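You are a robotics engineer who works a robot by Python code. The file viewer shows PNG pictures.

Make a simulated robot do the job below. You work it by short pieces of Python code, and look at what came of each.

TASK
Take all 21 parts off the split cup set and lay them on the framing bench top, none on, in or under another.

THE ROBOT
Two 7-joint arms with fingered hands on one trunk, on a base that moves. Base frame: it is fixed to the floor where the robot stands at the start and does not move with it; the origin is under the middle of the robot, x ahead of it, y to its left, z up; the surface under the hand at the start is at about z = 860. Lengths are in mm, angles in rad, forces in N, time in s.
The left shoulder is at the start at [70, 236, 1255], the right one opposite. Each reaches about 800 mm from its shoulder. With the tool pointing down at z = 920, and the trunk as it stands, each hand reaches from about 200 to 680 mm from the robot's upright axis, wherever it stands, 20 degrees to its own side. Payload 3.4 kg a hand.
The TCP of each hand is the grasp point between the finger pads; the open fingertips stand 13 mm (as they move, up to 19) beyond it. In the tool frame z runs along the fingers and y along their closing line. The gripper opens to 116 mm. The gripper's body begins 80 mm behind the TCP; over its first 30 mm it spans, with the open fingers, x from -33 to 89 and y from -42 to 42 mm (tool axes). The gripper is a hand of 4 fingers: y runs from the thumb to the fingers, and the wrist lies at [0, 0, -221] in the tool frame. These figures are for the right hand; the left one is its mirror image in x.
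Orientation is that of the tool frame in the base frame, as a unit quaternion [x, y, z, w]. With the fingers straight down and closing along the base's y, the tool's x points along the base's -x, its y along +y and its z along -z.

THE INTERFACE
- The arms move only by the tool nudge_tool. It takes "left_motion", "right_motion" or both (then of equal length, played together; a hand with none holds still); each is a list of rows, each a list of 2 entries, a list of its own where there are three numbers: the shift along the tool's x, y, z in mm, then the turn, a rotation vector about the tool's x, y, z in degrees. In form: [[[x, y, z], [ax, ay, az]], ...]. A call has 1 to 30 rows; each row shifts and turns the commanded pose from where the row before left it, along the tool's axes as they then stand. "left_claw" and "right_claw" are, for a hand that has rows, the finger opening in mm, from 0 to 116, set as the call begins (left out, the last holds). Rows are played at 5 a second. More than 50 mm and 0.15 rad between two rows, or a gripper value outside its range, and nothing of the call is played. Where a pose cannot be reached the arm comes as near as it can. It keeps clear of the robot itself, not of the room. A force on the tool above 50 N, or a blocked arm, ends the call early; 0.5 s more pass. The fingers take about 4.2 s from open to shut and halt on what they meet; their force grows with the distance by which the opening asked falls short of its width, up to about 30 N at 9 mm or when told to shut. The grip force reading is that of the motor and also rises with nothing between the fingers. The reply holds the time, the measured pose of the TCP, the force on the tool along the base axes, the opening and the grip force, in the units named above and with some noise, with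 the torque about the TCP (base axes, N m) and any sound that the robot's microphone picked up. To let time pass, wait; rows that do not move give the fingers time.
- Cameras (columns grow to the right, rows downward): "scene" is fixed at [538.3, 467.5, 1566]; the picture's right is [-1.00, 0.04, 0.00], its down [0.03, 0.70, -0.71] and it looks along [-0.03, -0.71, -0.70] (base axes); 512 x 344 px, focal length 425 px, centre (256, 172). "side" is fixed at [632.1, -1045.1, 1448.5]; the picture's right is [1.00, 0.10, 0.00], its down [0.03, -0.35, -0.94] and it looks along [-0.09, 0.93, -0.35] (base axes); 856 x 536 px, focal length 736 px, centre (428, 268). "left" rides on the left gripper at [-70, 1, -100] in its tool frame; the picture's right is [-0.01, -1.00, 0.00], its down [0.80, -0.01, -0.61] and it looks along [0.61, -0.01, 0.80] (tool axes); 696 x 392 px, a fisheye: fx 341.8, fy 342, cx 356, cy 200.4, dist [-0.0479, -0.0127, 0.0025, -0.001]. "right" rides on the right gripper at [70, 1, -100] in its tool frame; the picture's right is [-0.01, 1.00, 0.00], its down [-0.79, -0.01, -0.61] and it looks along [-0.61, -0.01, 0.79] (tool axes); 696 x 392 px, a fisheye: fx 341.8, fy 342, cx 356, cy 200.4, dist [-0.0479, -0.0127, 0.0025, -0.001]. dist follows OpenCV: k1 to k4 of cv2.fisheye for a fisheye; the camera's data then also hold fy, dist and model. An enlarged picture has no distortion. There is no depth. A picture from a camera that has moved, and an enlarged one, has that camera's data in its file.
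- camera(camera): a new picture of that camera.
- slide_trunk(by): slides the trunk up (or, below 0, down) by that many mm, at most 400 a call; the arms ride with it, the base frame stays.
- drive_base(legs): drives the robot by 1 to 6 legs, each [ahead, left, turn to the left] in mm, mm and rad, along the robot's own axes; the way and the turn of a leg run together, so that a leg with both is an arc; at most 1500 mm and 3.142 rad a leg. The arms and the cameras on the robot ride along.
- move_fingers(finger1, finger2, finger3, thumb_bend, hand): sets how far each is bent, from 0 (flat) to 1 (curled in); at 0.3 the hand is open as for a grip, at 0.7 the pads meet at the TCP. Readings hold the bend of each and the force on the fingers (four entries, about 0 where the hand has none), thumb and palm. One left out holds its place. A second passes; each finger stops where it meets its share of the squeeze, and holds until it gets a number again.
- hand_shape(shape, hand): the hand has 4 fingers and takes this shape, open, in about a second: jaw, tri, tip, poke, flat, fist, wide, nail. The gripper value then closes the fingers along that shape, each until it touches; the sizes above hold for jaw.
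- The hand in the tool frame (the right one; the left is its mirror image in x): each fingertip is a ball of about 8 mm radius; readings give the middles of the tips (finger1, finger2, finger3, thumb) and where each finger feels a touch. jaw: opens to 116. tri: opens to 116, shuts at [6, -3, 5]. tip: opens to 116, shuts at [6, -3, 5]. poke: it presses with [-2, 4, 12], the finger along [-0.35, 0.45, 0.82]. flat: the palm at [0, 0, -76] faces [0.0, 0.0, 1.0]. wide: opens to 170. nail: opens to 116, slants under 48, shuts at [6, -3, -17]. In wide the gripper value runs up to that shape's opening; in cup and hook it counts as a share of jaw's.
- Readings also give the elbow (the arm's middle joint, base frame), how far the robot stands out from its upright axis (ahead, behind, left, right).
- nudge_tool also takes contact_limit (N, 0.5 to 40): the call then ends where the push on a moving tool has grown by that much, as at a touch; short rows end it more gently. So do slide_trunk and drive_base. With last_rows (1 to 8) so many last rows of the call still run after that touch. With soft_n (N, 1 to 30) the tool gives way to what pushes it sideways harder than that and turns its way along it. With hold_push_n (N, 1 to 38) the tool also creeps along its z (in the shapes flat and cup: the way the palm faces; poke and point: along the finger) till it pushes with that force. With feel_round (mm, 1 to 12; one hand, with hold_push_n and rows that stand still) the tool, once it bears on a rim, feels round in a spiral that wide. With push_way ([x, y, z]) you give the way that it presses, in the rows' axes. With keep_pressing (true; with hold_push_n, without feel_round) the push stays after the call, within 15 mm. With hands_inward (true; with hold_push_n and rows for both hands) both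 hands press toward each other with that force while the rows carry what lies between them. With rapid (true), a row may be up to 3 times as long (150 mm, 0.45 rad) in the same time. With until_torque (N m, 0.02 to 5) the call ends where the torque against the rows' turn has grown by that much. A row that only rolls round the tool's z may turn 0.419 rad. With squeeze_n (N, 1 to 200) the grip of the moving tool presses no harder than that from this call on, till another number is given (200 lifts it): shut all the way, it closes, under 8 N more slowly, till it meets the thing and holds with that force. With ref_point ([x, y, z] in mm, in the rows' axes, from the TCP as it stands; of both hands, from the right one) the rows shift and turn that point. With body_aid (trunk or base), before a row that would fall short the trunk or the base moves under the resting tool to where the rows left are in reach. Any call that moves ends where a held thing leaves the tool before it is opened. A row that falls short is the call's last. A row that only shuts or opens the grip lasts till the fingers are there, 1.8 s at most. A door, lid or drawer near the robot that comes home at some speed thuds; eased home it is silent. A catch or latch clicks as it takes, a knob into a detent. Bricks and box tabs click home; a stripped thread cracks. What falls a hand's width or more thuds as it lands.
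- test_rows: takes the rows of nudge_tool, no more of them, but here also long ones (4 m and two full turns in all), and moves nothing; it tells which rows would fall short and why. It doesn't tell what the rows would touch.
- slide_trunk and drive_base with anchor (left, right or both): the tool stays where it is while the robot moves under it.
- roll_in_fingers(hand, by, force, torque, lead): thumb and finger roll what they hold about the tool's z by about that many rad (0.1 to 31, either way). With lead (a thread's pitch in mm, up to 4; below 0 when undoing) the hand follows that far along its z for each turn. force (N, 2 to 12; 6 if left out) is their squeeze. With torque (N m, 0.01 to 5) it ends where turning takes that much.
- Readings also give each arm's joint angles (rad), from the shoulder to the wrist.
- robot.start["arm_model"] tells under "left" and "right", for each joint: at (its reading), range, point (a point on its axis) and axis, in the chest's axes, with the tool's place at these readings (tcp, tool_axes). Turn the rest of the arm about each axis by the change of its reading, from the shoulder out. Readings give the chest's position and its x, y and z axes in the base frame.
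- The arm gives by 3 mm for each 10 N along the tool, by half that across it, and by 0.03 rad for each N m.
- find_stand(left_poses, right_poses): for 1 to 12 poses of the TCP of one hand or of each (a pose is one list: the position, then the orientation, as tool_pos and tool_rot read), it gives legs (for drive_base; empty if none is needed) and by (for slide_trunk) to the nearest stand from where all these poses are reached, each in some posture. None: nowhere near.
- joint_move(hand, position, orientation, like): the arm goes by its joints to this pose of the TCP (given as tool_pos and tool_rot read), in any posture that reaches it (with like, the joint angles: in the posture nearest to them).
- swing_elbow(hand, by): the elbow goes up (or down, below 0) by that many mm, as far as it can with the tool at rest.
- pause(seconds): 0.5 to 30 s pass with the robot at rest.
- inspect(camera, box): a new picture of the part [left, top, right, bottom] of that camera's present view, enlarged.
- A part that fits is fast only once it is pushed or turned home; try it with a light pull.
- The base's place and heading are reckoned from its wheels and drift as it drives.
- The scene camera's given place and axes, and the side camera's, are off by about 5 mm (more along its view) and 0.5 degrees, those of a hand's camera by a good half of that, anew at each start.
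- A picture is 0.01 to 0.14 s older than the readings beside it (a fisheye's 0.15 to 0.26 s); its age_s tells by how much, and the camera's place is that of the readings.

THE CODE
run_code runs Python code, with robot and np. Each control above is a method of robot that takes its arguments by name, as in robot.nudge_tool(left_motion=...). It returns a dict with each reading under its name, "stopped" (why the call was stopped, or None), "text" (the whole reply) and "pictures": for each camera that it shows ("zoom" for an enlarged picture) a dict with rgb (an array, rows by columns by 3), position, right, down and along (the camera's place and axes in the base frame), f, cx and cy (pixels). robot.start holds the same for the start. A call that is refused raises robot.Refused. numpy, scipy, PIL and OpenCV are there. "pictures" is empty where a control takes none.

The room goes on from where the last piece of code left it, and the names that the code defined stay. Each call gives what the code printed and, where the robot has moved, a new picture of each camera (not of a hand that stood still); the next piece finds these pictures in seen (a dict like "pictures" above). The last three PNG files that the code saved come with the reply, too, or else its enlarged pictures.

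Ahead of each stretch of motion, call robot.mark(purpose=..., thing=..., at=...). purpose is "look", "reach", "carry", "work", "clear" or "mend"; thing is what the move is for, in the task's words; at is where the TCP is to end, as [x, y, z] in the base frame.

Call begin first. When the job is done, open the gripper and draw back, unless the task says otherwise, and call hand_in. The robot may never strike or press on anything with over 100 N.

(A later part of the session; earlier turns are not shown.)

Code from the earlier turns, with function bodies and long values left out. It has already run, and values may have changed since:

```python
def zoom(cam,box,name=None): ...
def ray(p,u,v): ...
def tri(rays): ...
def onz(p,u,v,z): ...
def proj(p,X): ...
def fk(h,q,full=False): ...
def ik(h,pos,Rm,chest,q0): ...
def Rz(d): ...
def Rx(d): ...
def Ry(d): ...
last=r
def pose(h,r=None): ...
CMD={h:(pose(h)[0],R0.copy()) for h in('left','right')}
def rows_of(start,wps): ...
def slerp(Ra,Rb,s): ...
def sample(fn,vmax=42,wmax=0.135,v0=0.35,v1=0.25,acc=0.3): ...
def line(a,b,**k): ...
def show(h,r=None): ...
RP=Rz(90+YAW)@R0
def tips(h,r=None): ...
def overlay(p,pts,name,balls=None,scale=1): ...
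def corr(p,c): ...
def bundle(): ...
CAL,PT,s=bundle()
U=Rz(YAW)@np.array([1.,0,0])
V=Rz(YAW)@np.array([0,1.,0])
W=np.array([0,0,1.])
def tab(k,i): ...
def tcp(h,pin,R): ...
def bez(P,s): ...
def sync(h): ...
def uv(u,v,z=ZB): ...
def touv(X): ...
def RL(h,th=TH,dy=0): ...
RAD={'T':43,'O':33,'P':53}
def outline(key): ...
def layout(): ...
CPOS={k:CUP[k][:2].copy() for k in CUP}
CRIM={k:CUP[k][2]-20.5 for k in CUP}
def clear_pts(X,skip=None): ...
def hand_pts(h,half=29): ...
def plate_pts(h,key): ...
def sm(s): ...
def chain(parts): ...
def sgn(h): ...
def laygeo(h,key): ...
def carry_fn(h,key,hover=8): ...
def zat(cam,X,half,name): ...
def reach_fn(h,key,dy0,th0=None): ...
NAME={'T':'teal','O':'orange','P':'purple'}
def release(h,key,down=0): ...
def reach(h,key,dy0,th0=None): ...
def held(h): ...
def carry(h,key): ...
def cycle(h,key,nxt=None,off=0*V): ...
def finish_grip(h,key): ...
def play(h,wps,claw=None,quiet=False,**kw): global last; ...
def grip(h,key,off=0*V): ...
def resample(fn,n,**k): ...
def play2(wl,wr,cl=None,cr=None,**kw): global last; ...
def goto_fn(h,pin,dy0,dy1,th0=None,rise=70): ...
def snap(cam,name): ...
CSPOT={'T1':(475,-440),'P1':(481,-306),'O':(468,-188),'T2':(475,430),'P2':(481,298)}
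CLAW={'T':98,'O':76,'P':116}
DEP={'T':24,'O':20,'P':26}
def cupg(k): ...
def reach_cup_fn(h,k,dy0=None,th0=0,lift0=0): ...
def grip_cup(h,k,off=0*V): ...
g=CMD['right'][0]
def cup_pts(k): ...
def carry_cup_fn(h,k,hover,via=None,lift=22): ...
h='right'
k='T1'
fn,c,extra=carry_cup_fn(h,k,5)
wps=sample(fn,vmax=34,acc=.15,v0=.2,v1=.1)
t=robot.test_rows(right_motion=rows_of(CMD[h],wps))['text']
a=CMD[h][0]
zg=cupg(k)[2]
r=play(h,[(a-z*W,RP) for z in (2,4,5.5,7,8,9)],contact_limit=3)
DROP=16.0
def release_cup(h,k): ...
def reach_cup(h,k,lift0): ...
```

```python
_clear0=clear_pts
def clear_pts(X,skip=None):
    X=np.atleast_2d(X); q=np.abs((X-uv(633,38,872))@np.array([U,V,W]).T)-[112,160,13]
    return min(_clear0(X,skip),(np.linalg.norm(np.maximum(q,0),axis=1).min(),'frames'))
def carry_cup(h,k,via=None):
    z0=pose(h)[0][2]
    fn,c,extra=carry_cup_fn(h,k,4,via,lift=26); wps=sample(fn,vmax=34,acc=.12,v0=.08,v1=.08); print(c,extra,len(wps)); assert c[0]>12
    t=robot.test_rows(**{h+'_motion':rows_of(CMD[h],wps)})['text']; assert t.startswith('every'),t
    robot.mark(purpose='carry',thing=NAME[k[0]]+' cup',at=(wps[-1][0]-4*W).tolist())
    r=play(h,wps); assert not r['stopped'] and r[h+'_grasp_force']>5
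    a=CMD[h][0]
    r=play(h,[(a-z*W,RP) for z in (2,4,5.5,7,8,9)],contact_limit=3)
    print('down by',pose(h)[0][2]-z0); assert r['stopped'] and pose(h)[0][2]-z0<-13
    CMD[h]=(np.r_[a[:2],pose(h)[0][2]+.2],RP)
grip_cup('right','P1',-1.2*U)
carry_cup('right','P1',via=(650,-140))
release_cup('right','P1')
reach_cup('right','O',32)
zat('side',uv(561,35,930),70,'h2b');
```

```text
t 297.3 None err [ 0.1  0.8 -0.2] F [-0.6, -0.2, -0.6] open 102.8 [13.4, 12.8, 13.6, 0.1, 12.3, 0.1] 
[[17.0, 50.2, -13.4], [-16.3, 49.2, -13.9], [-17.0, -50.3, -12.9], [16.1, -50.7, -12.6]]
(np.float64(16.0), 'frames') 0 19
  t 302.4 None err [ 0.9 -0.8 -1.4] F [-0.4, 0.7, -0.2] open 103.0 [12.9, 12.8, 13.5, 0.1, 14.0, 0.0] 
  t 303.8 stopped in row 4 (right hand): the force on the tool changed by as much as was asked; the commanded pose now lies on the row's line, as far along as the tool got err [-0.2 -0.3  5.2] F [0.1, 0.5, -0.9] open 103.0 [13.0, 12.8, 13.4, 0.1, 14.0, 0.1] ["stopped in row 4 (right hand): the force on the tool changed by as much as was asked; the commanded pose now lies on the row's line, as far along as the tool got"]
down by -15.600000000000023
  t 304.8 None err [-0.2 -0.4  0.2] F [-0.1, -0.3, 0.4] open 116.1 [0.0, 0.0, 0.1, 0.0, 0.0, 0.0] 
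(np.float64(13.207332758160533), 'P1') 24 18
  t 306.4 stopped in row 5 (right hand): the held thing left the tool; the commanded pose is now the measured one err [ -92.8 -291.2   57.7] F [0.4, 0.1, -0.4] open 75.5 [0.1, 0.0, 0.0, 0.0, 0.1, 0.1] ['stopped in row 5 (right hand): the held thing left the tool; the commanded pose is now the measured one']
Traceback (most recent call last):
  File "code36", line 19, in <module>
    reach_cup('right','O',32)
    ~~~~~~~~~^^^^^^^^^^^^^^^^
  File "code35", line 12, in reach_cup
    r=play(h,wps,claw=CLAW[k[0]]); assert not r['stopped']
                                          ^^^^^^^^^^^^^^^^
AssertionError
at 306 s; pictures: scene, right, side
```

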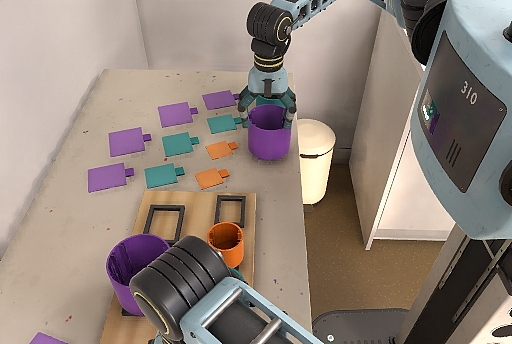

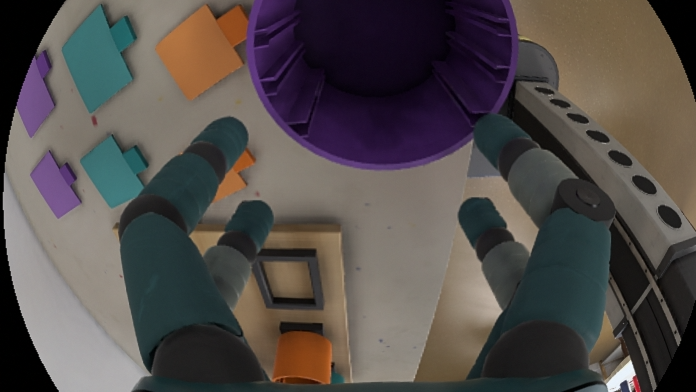

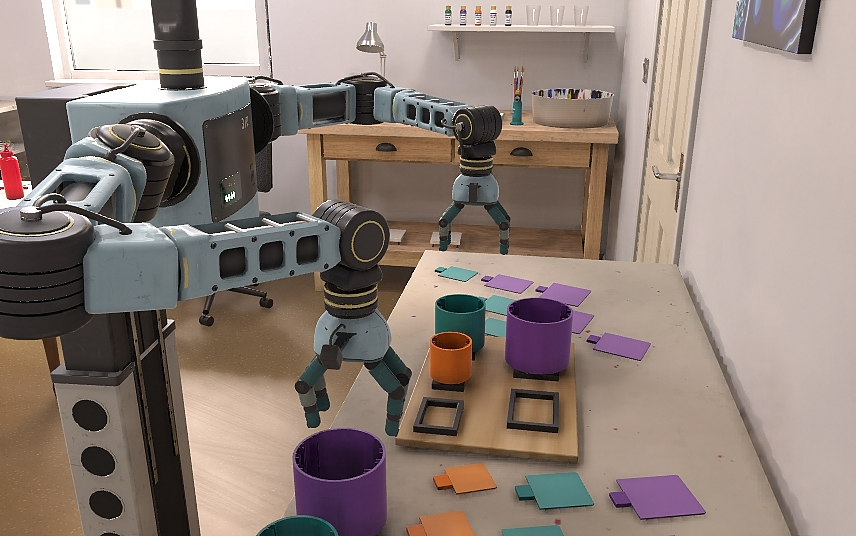

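```python
t=np.linspace(0,6.283,24)
def rim(k): return np.c_[CPOS[k][0]+RAD[k[0]]*np.cos(t),CPOS[k][1]+RAD[k[0]]*np.sin(t),0*t+CRIM[k]]
p=zat('scene',uv(*CSPOT['P1'],910),60,'h1b'); overlay(corr(p,CAL['scene']),np.vstack([rim('P1'),rim('T1')]),'h1b',scale=2)
p=zat('side',uv(*CSPOT['P1'],930),100,'h2b'); overlay(corr(p,CAL['side']),rim('P1'),'h2b')
print(last['text'])
```

```text
time_s: 306.4
left_tool_pos: [587.4, 269.1, 1016.3]
left_tool_rot: [-0.68, 0.733, -0.001, 0.002]
left_contact_force: [-0.1, 0.0, -0.8]
left_ft_torque: [-0.01, 0.05, -0.01]
left_opening: 97.6
left_grasp_force: 0.1
left_shape: jaw
left_bend: [0.37, 0.37, 0.37, 0.36]
left_finger forces: [0.1, 0.1, 0.0, 0.0, 0.0, 0.0]
left_fingertips: [[-19.3, 54.9, 5.3], [19.1, 55.9, 4.7], [18.6, -55.5, 4.7], [-18.5, -55.7, 5.6]]
left_joint angles: [1.56, 1.065, -1.607, 1.836, -1.592, 1.524, 0.703]
left_elbow: [346.0, 462.6, 1250.2]
right_tool_pos: [469.7, -297.2, 988.0]
right_tool_rot: [-0.68, 0.733, 0.0, 0.0]
right_contact_force: [0.4, 0.1, -0.4]
right_ft_torque: [0.05, -0.03, 0.0]
right_opening: 75.5
right_grasp_force: 0.1
right_shape: tip
right_bend: [0.46, 0.46, 0.46, 0.42]
right_finger forces: [0.1, 0.0, 0.0, 0.0, 0.1, 0.1]
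right_fingertips: [[19.4, 42.9, 5.3], [-19.4, 42.2, 4.9], [-18.7, -41.9, 5.0], [18.7, -45.5, 5.1]]
right_joint angles: [1.122, 1.454, -1.271, 2.306, -1.707, 1.496, 0.922]
right_elbow: [244.0, -502.7, 1235.1]
right joints allow a turn about the tool's z of: [2.094, -3.84]
trunk travel left (down, up): [-761.0, 179.0]
robot x, y, heading: [116.6, -2.1, -0.002]
stands out: [538.0, 263.0, 527.0, 571.0]
chest position: [121.8, -0.1, 1253.9]
chest axes: [[1.0, -0.0017, -0.0019], [0.0017, 1.0, 0.0003], [0.0019, -0.0003, 1.0]]
stopped in row 5 (right hand): the held thing left the tool; the commanded pose is now the measured one
at 306 s; pictures: h1b.png, h2b.png
```

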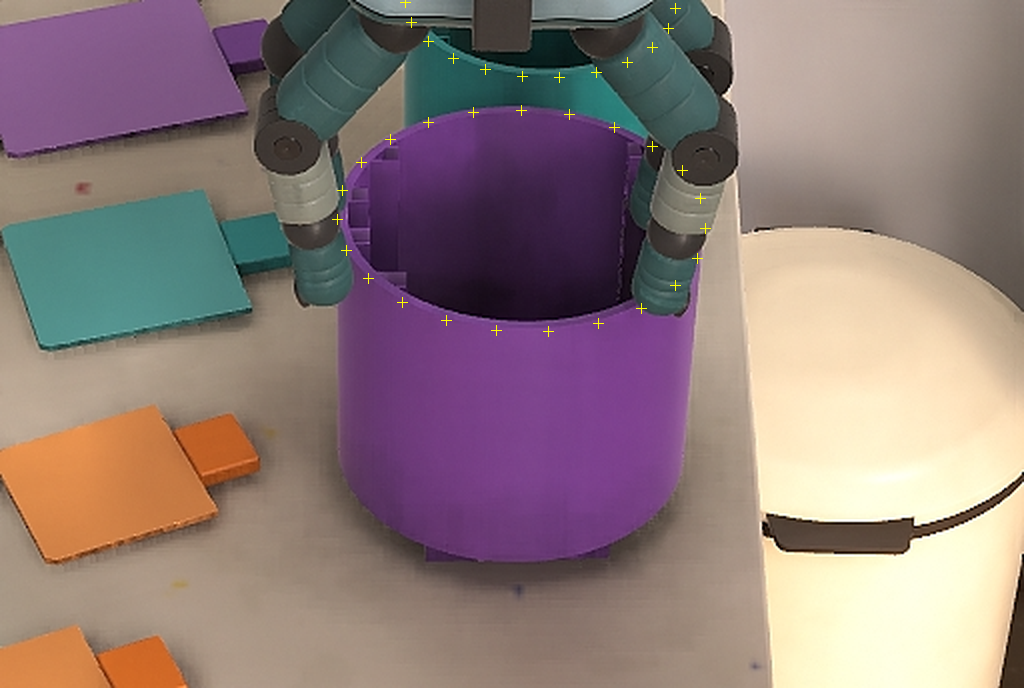

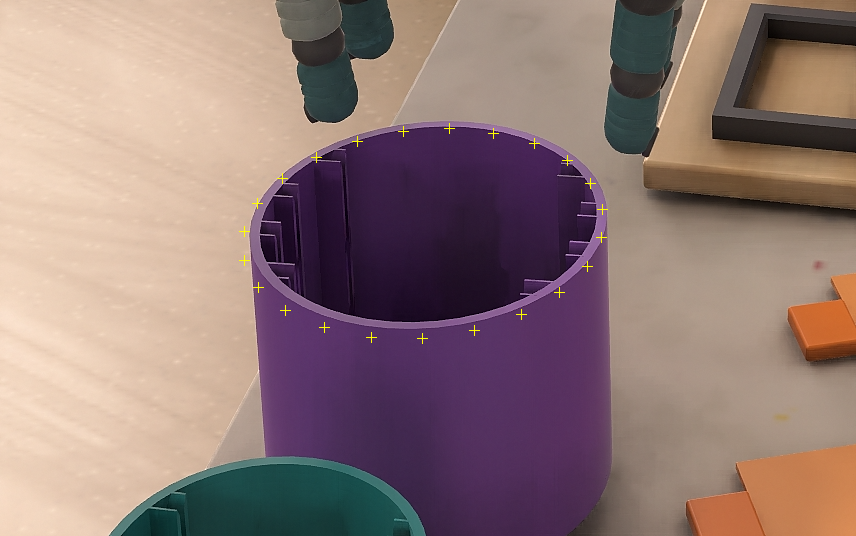

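```python
CMD['right']=(pose('right')[0],RP)
reach_cup('right','O',0)
snap('right','h1b')
err=pose('right')[0]-CMD['right'][0]
grip_cup('right','O',-.6*err)
carry_cup('right','O',via=(530,-70))
release_cup('right','O')
zat('side',uv(*CSPOT['O'],900),80,'h2b');
```

```text
(np.float64(14.501837182449979), 'O') 0 16
  t 310.8 None err [ 0.2 -1.1  0.4] F [0.3, -0.6, 0.0] open 77.1 [0.1, 0.0, 0.0, 0.1, 0.1, 0.1] 
  t 313.6 None err [ 1.  -0.6 -0.9] F [0.7, 0.1, 0.3] open 49.4 [10.0, 10.8, 10.4, 0.1, 10.6, 0.1] 
[[15.4, 29.9, 4.8], [-16.0, 30.1, 5.0], [-16.5, -26.5, 4.8], [16.9, -26.6, 4.0]]
(np.float64(16.0), 'frames') 0 16
  t 317.7 None err [0.9 0.1 0.7] F [0.7, -0.5, -1.4] open 49.4 [10.7, 10.8, 10.7, 0.1, 10.7, 0.1] 
  t 319.2 stopped in row 5 (right hand): the force on the tool changed by as much as was asked; the commanded pose now lies on the row's line, as far along as the tool got err [-0.7 -0.3  4.5] F [-1.0, 0.3, -0.4] open 49.8 [11.4, 11.3, 11.7, 0.0, 11.5, 0.0] ["stopped in row 5 (right hand): the force on the tool changed by as much as was asked; the commanded pose now lies on the row's line, as far along as the tool got"]
down by -15.300000000000068
  t 320.3 None err [-0.8 -0.2 -0.6] F [-0.6, -0.3, 0.2] open 80.0 [0.0, 0.0, 0.1, 0.1, 0.0, 0.0]
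at 320 s; pictures: scene, right, side, h1b.png, h2b.png
```

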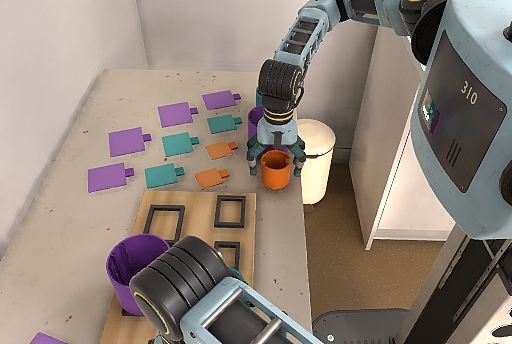

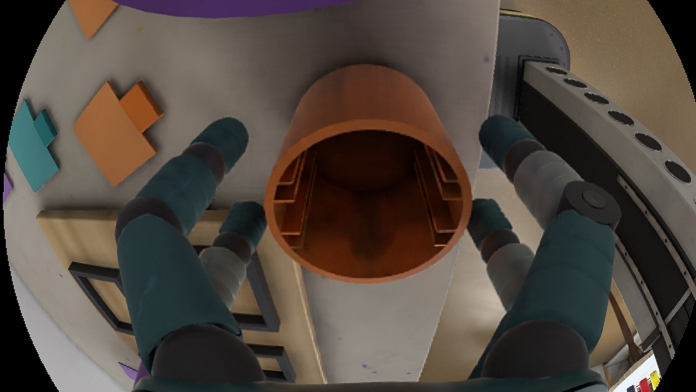

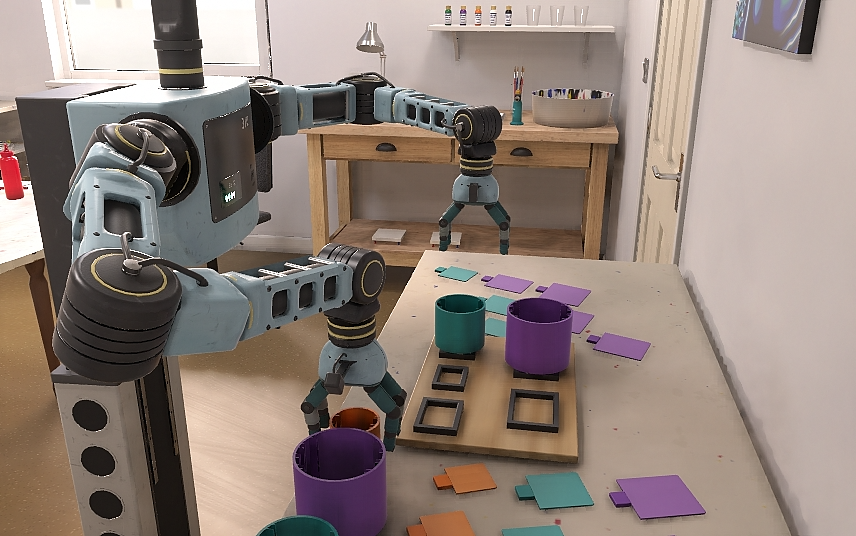

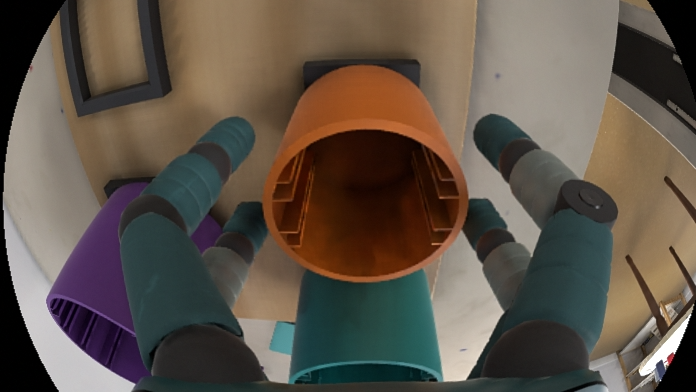

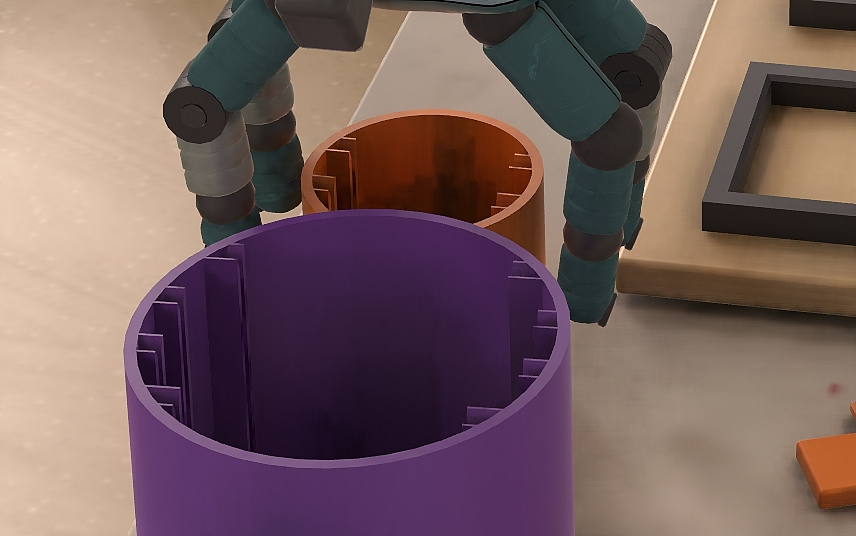

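```python
fl,c,extra=reach_cup_fn('left','T2'); print(c,extra); assert c[0]>10
a=CMD['right'][0].copy()
fr=lambda s:(a+190*s*W,RP)
wl=resample(fl,14,acc=.13,v1=.08); wr=resample(fr,14,acc=.2)
t=robot.test_rows(left_motion=rows_of(CMD['left'],wl),right_motion=rows_of(CMD['right'],wr))['text']; assert t.startswith('every'),t
robot.mark(purpose='reach',thing='teal cup',at=wl[-1][0].tolist())
r=play2(wl,wr,98,116); assert not r['stopped']
snap('left','h1b')
err=pose('left')[0]-CMD['left'][0]
grip_cup('left','T2',-.6*err)
carry_cup('left','T2',via=(535,240))
release_cup('left','T2')
zat('side',uv(*CSPOT['T2'],900),80,'h2b');
```

```text
(np.float64(18.274045018225692), 'T2') 0
t 323.6 stop None pos [573.0, 111.5, 942.4] err [2.6 0.9 1.4] aerr [ 0.1 -0.1 -0.1] F [0.2, -0.8, 0.3] open 99.7 grip 0.0 [0.0, 0.0, 0.0, 0.1, 0.0, 0.1]
    ["left joints allow a turn about the tool's z of: [4.014, -1.92]", "right joints allow a turn about the tool's z of: [1.745, -4.189]"]
t 323.6 stop None pos [452.9, -221.7, 1104.6] err [-0.1  0.1  0.6] aerr [ 0.2 -0.  -0.3] F [1.0, 0.2, 0.3] open 116.1 grip 0.1 [0.1, 0.0, 0.1, 0.1, 0.0, 0.0]
    ["left joints allow a turn about the tool's z of: [4.014, -1.92]", "right joints allow a turn about the tool's z of: [1.745, -4.189]"]
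  t 326.4 None err [2.5 1.3 1.3] F [0.0, -1.6, 0.9] open 71.6 [9.9, 12.0, 10.9, 0.0, 11.3, 0.1] 
[[-15.6, 38.0, 4.8], [16.5, 39.6, 4.7], [15.9, -39.3, 4.4], [-15.8, -39.0, 3.7]]
(np.float64(16.0), 'frames') 0 17
  t 330.6 None err [ 1.1  1.4 -0.3] F [0.1, 0.0, -0.8] open 71.6 [10.0, 11.6, 10.6, 0.0, 11.6, 0.0] 
  t 331.9 stopped in row 4 (left hand): the force on the tool changed by as much as was asked; the commanded pose now lies on the row's line, as far along as the tool got err [1.9 0.3 6.3] F [-0.2, 1.0, -1.0] open 71.6 [10.2, 11.4, 10.7, 0.0, 11.4, 0.0] ["stopped in row 4 (left hand): the force on the tool changed by as much as was asked; the commanded pose now lies on the row's line, as far along as the tool got"]
down by -15.100000000000023
  t 333.1 None err [1.9 0.2 0. ] F [-0.3, 0.3, 0.8] open 102.8 [0.0, 0.1, 0.1, 0.1, 0.0, 0.0]
at 333 s; pictures: scene, right, left, side, h1b.png, h2b.png
```

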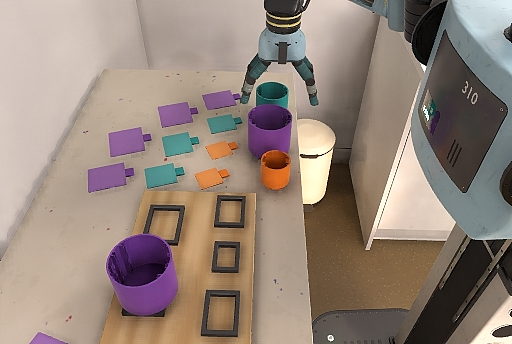

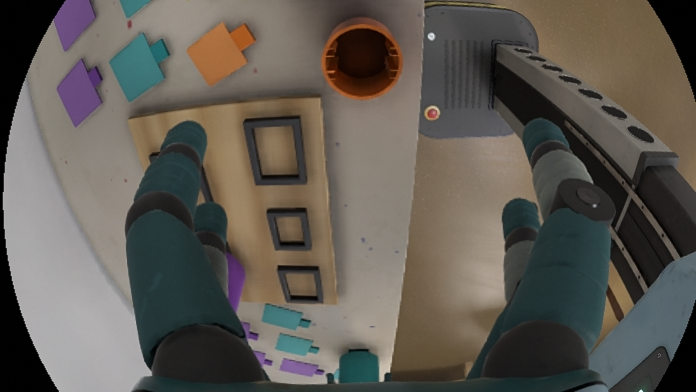

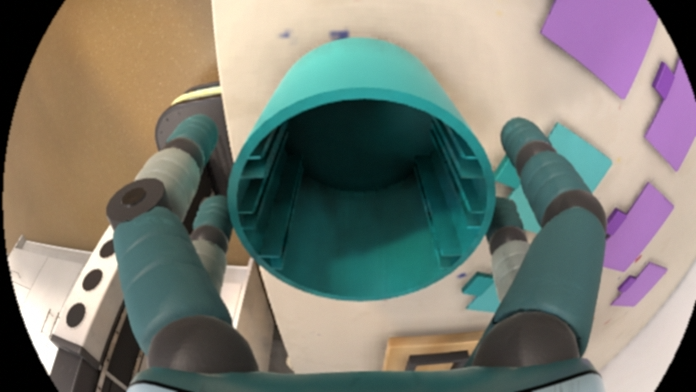

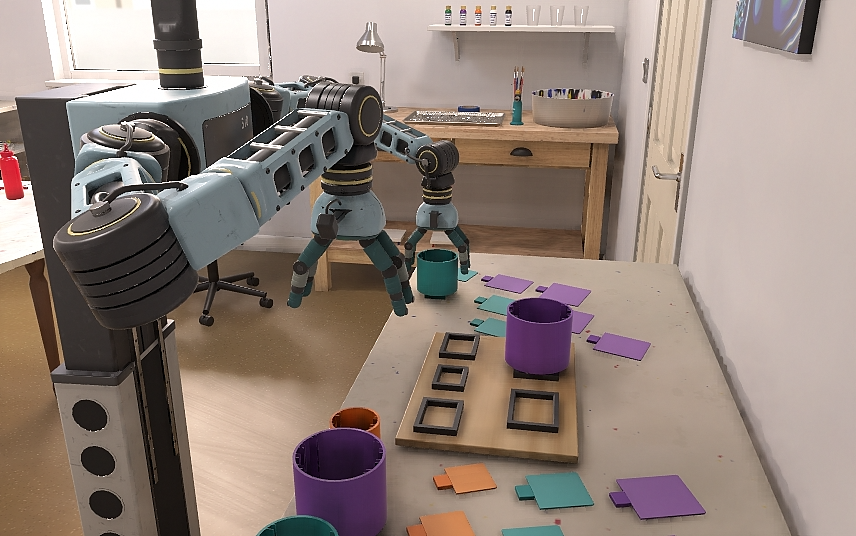

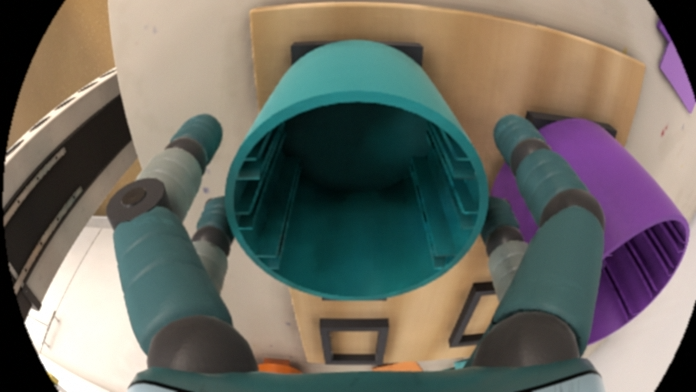

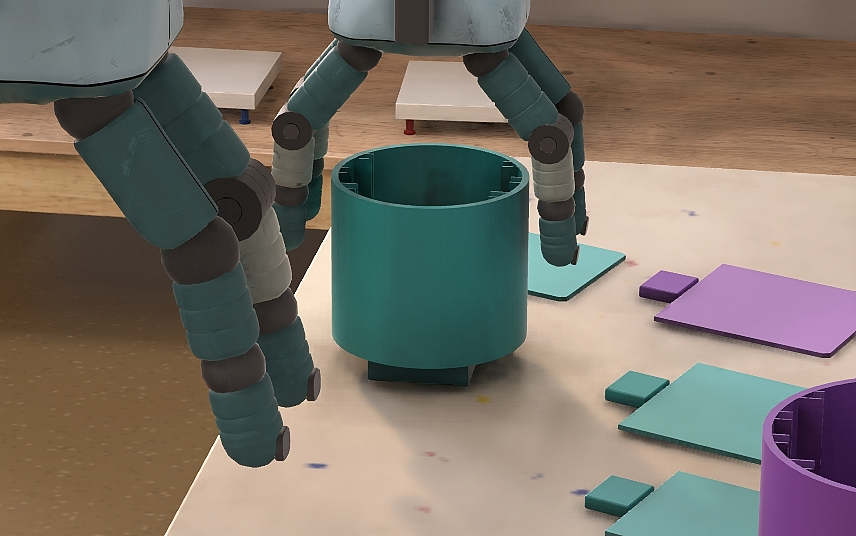

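```python
CMD['left']=(CMD['left'][0]+np.array([1.4,.4,0]),RP)
reach_cup('left','P2',38)
snap('left','h1b')
err=pose('left')[0]-CMD['left'][0]
grip_cup('left','P2',-.6*err)
carry_cup('left','P2',via=(620,175))
release_cup('left','P2')
a=CMD['left'][0].copy()
wps=line(CMD['left'],(a+160*W,RP),vmax=34,acc=.15,v0=.15)
robot.mark(purpose='clear',thing='purple cup',at=wps[-1][0].tolist())
r=play('left',wps,claw=116)
zat('side',uv(640,400,870),140,'h2b');
zat('scene',uv(650,-330,870),115,'h3b');
```

```text
(np.float64(14.944020955650904), 'P2') 16 19
  t 338.3 None err [1.5 1.6 0.8] F [0.5, 0.8, 1.4] open 115.9 [0.0, 0.0, 0.0, 0.1, 0.0, 0.0] 
  t 339.8 None err [ 0.1  0.3 -1.2] F [0.2, -0.6, 0.3] open 98.4 [11.8, 13.6, 12.5, 0.1, 12.0, 0.0] 
[[-16.4, 49.3, -13.0], [17.5, 50.9, -13.2], [18.0, -50.5, -13.6], [-15.3, -49.8, -12.8]]
(np.float64(16.0), 'frames') 0 17
  t 344.5 None err [-0.7  0.8  1.6] F [-0.7, -0.2, -2.2] open 98.3 [11.9, 13.3, 12.6, 0.0, 12.0, 0.1] 
  t 345.9 stopped in row 5 (left hand): the force on the tool changed by as much as was asked; the commanded pose now lies on the row's line, as far along as the tool got err [0.1 0.4 5.4] F [-0.5, 0.0, -1.4] open 98.6 [11.5, 14.0, 12.9, 0.0, 11.9, 0.1] ["stopped in row 5 (left hand): the force on the tool changed by as much as was asked; the commanded pose now lies on the row's line, as far along as the tool got"]
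down by -14.0
  t 347.2 None err [-0.   0.4  0.2] F [-1.1, -0.1, -0.2] open 116.0 [0.0, 0.0, 0.0, 0.0, 0.0, 0.0] 
  t 349.6 None err [0.3 0.6 0.9] F [0.2, 0.5, 0.1] open 115.7 [0.0, 0.0, 0.0, 0.0, 0.0, 0.1]
at 350 s; pictures: scene, left, side, h1b.png, h2b.png, h3b.png
```

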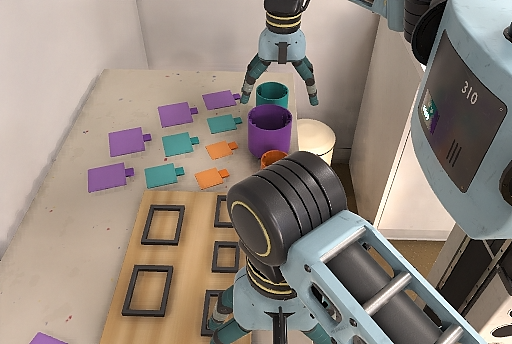

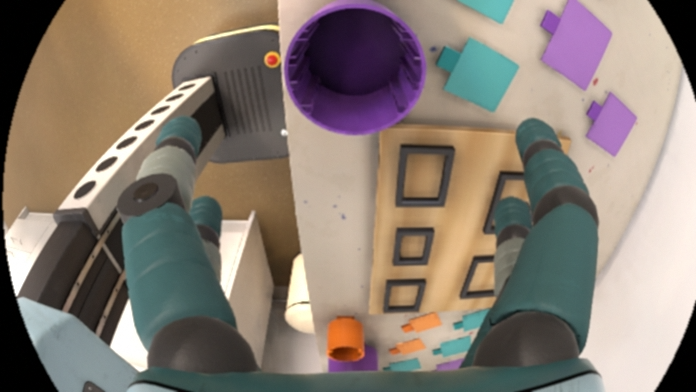

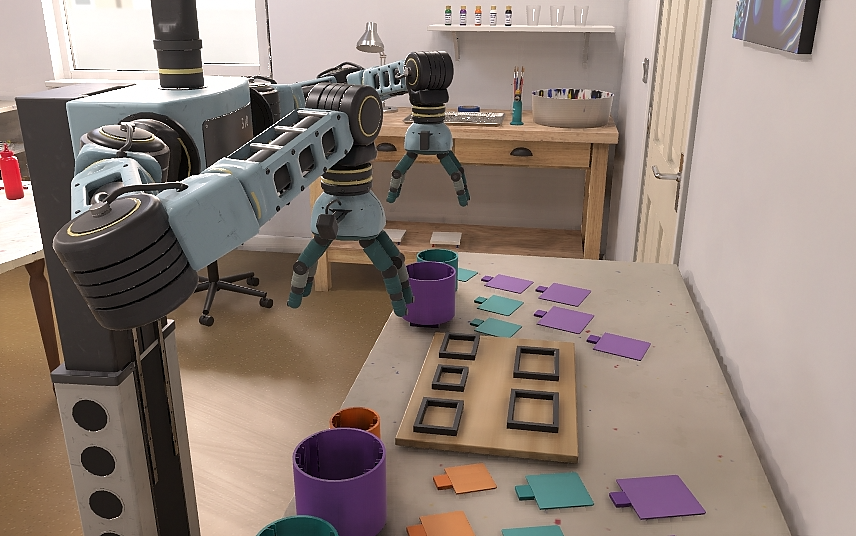

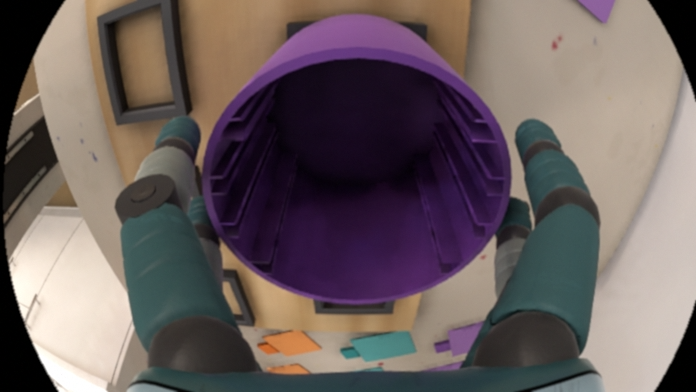

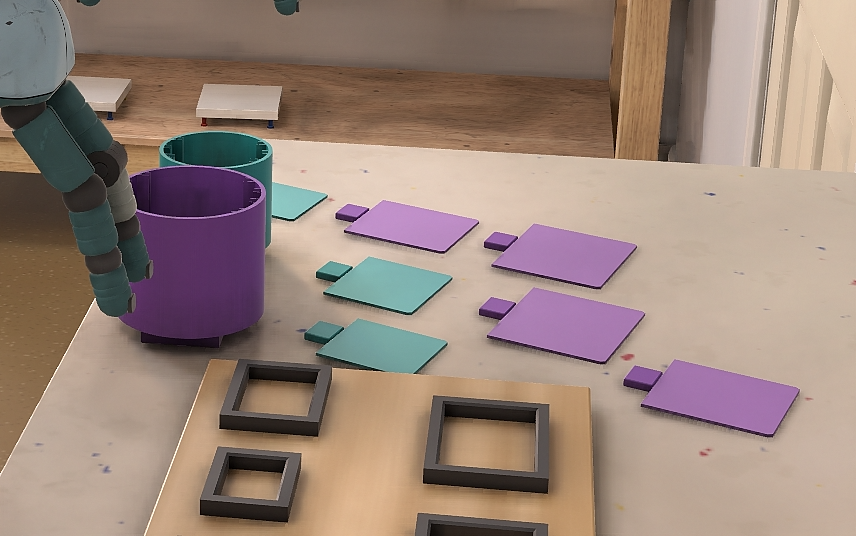

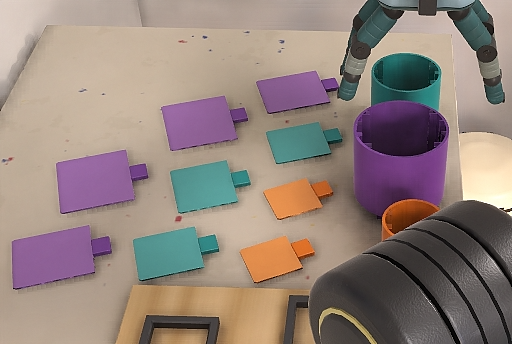

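```python
zoom('left',[230,0,600,110],'h1b'); zoom('right',[120,0,480,110],'h2b'); zoom('right',[230,290,420,385],'h3b');
```

```text
at 350 s; pictures: h1b.png, h2b.png, h3b.png
```

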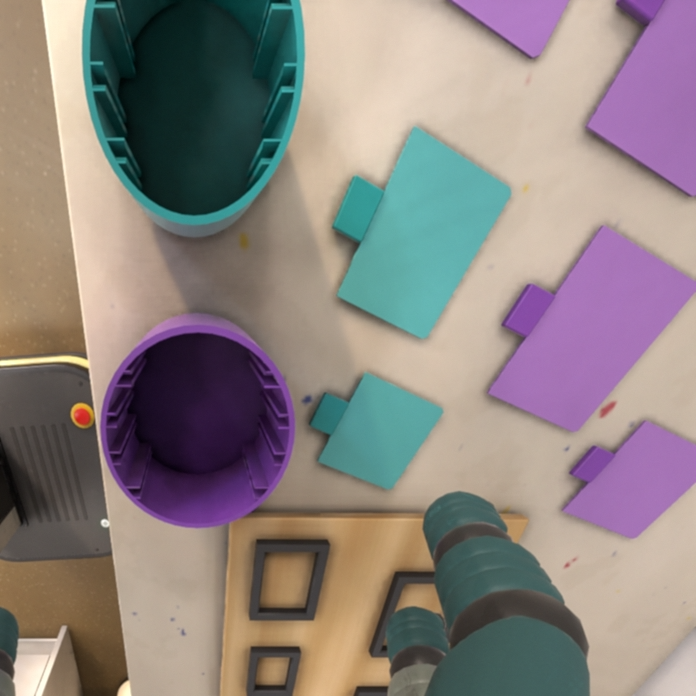

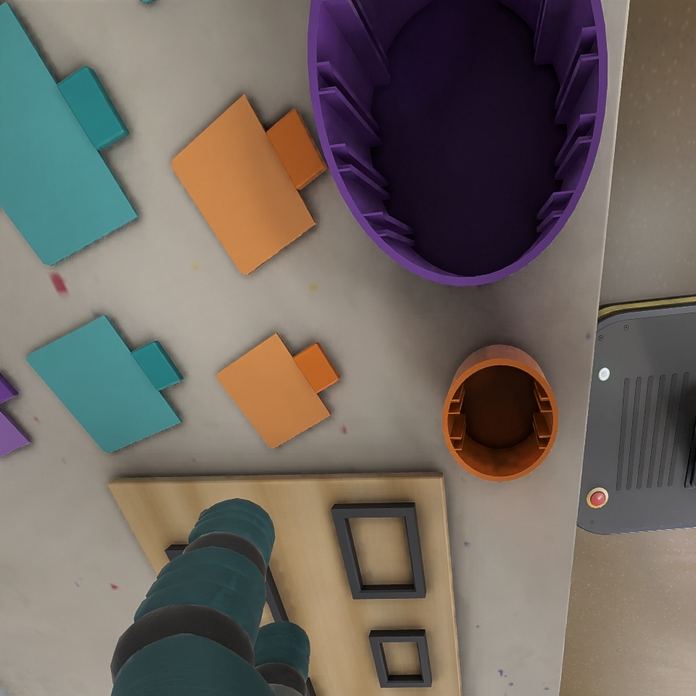

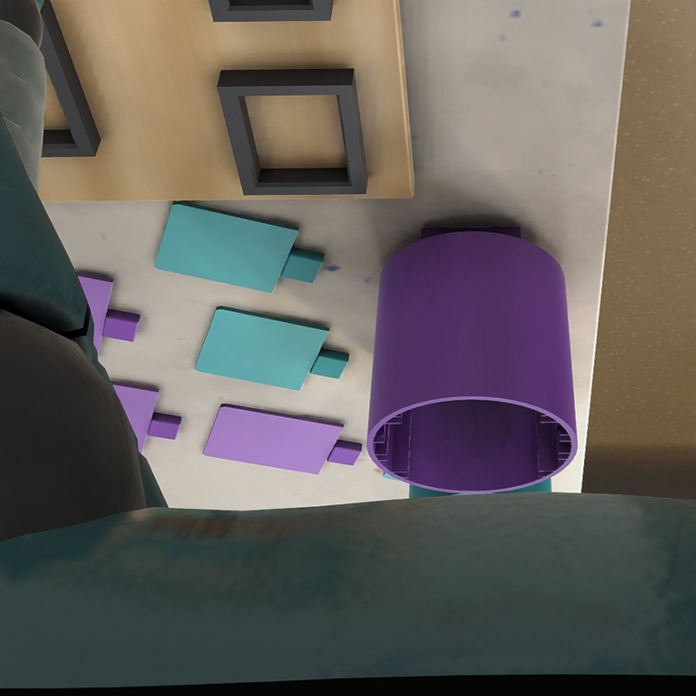

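Request:
hand_in()

```text
Handed in.
```

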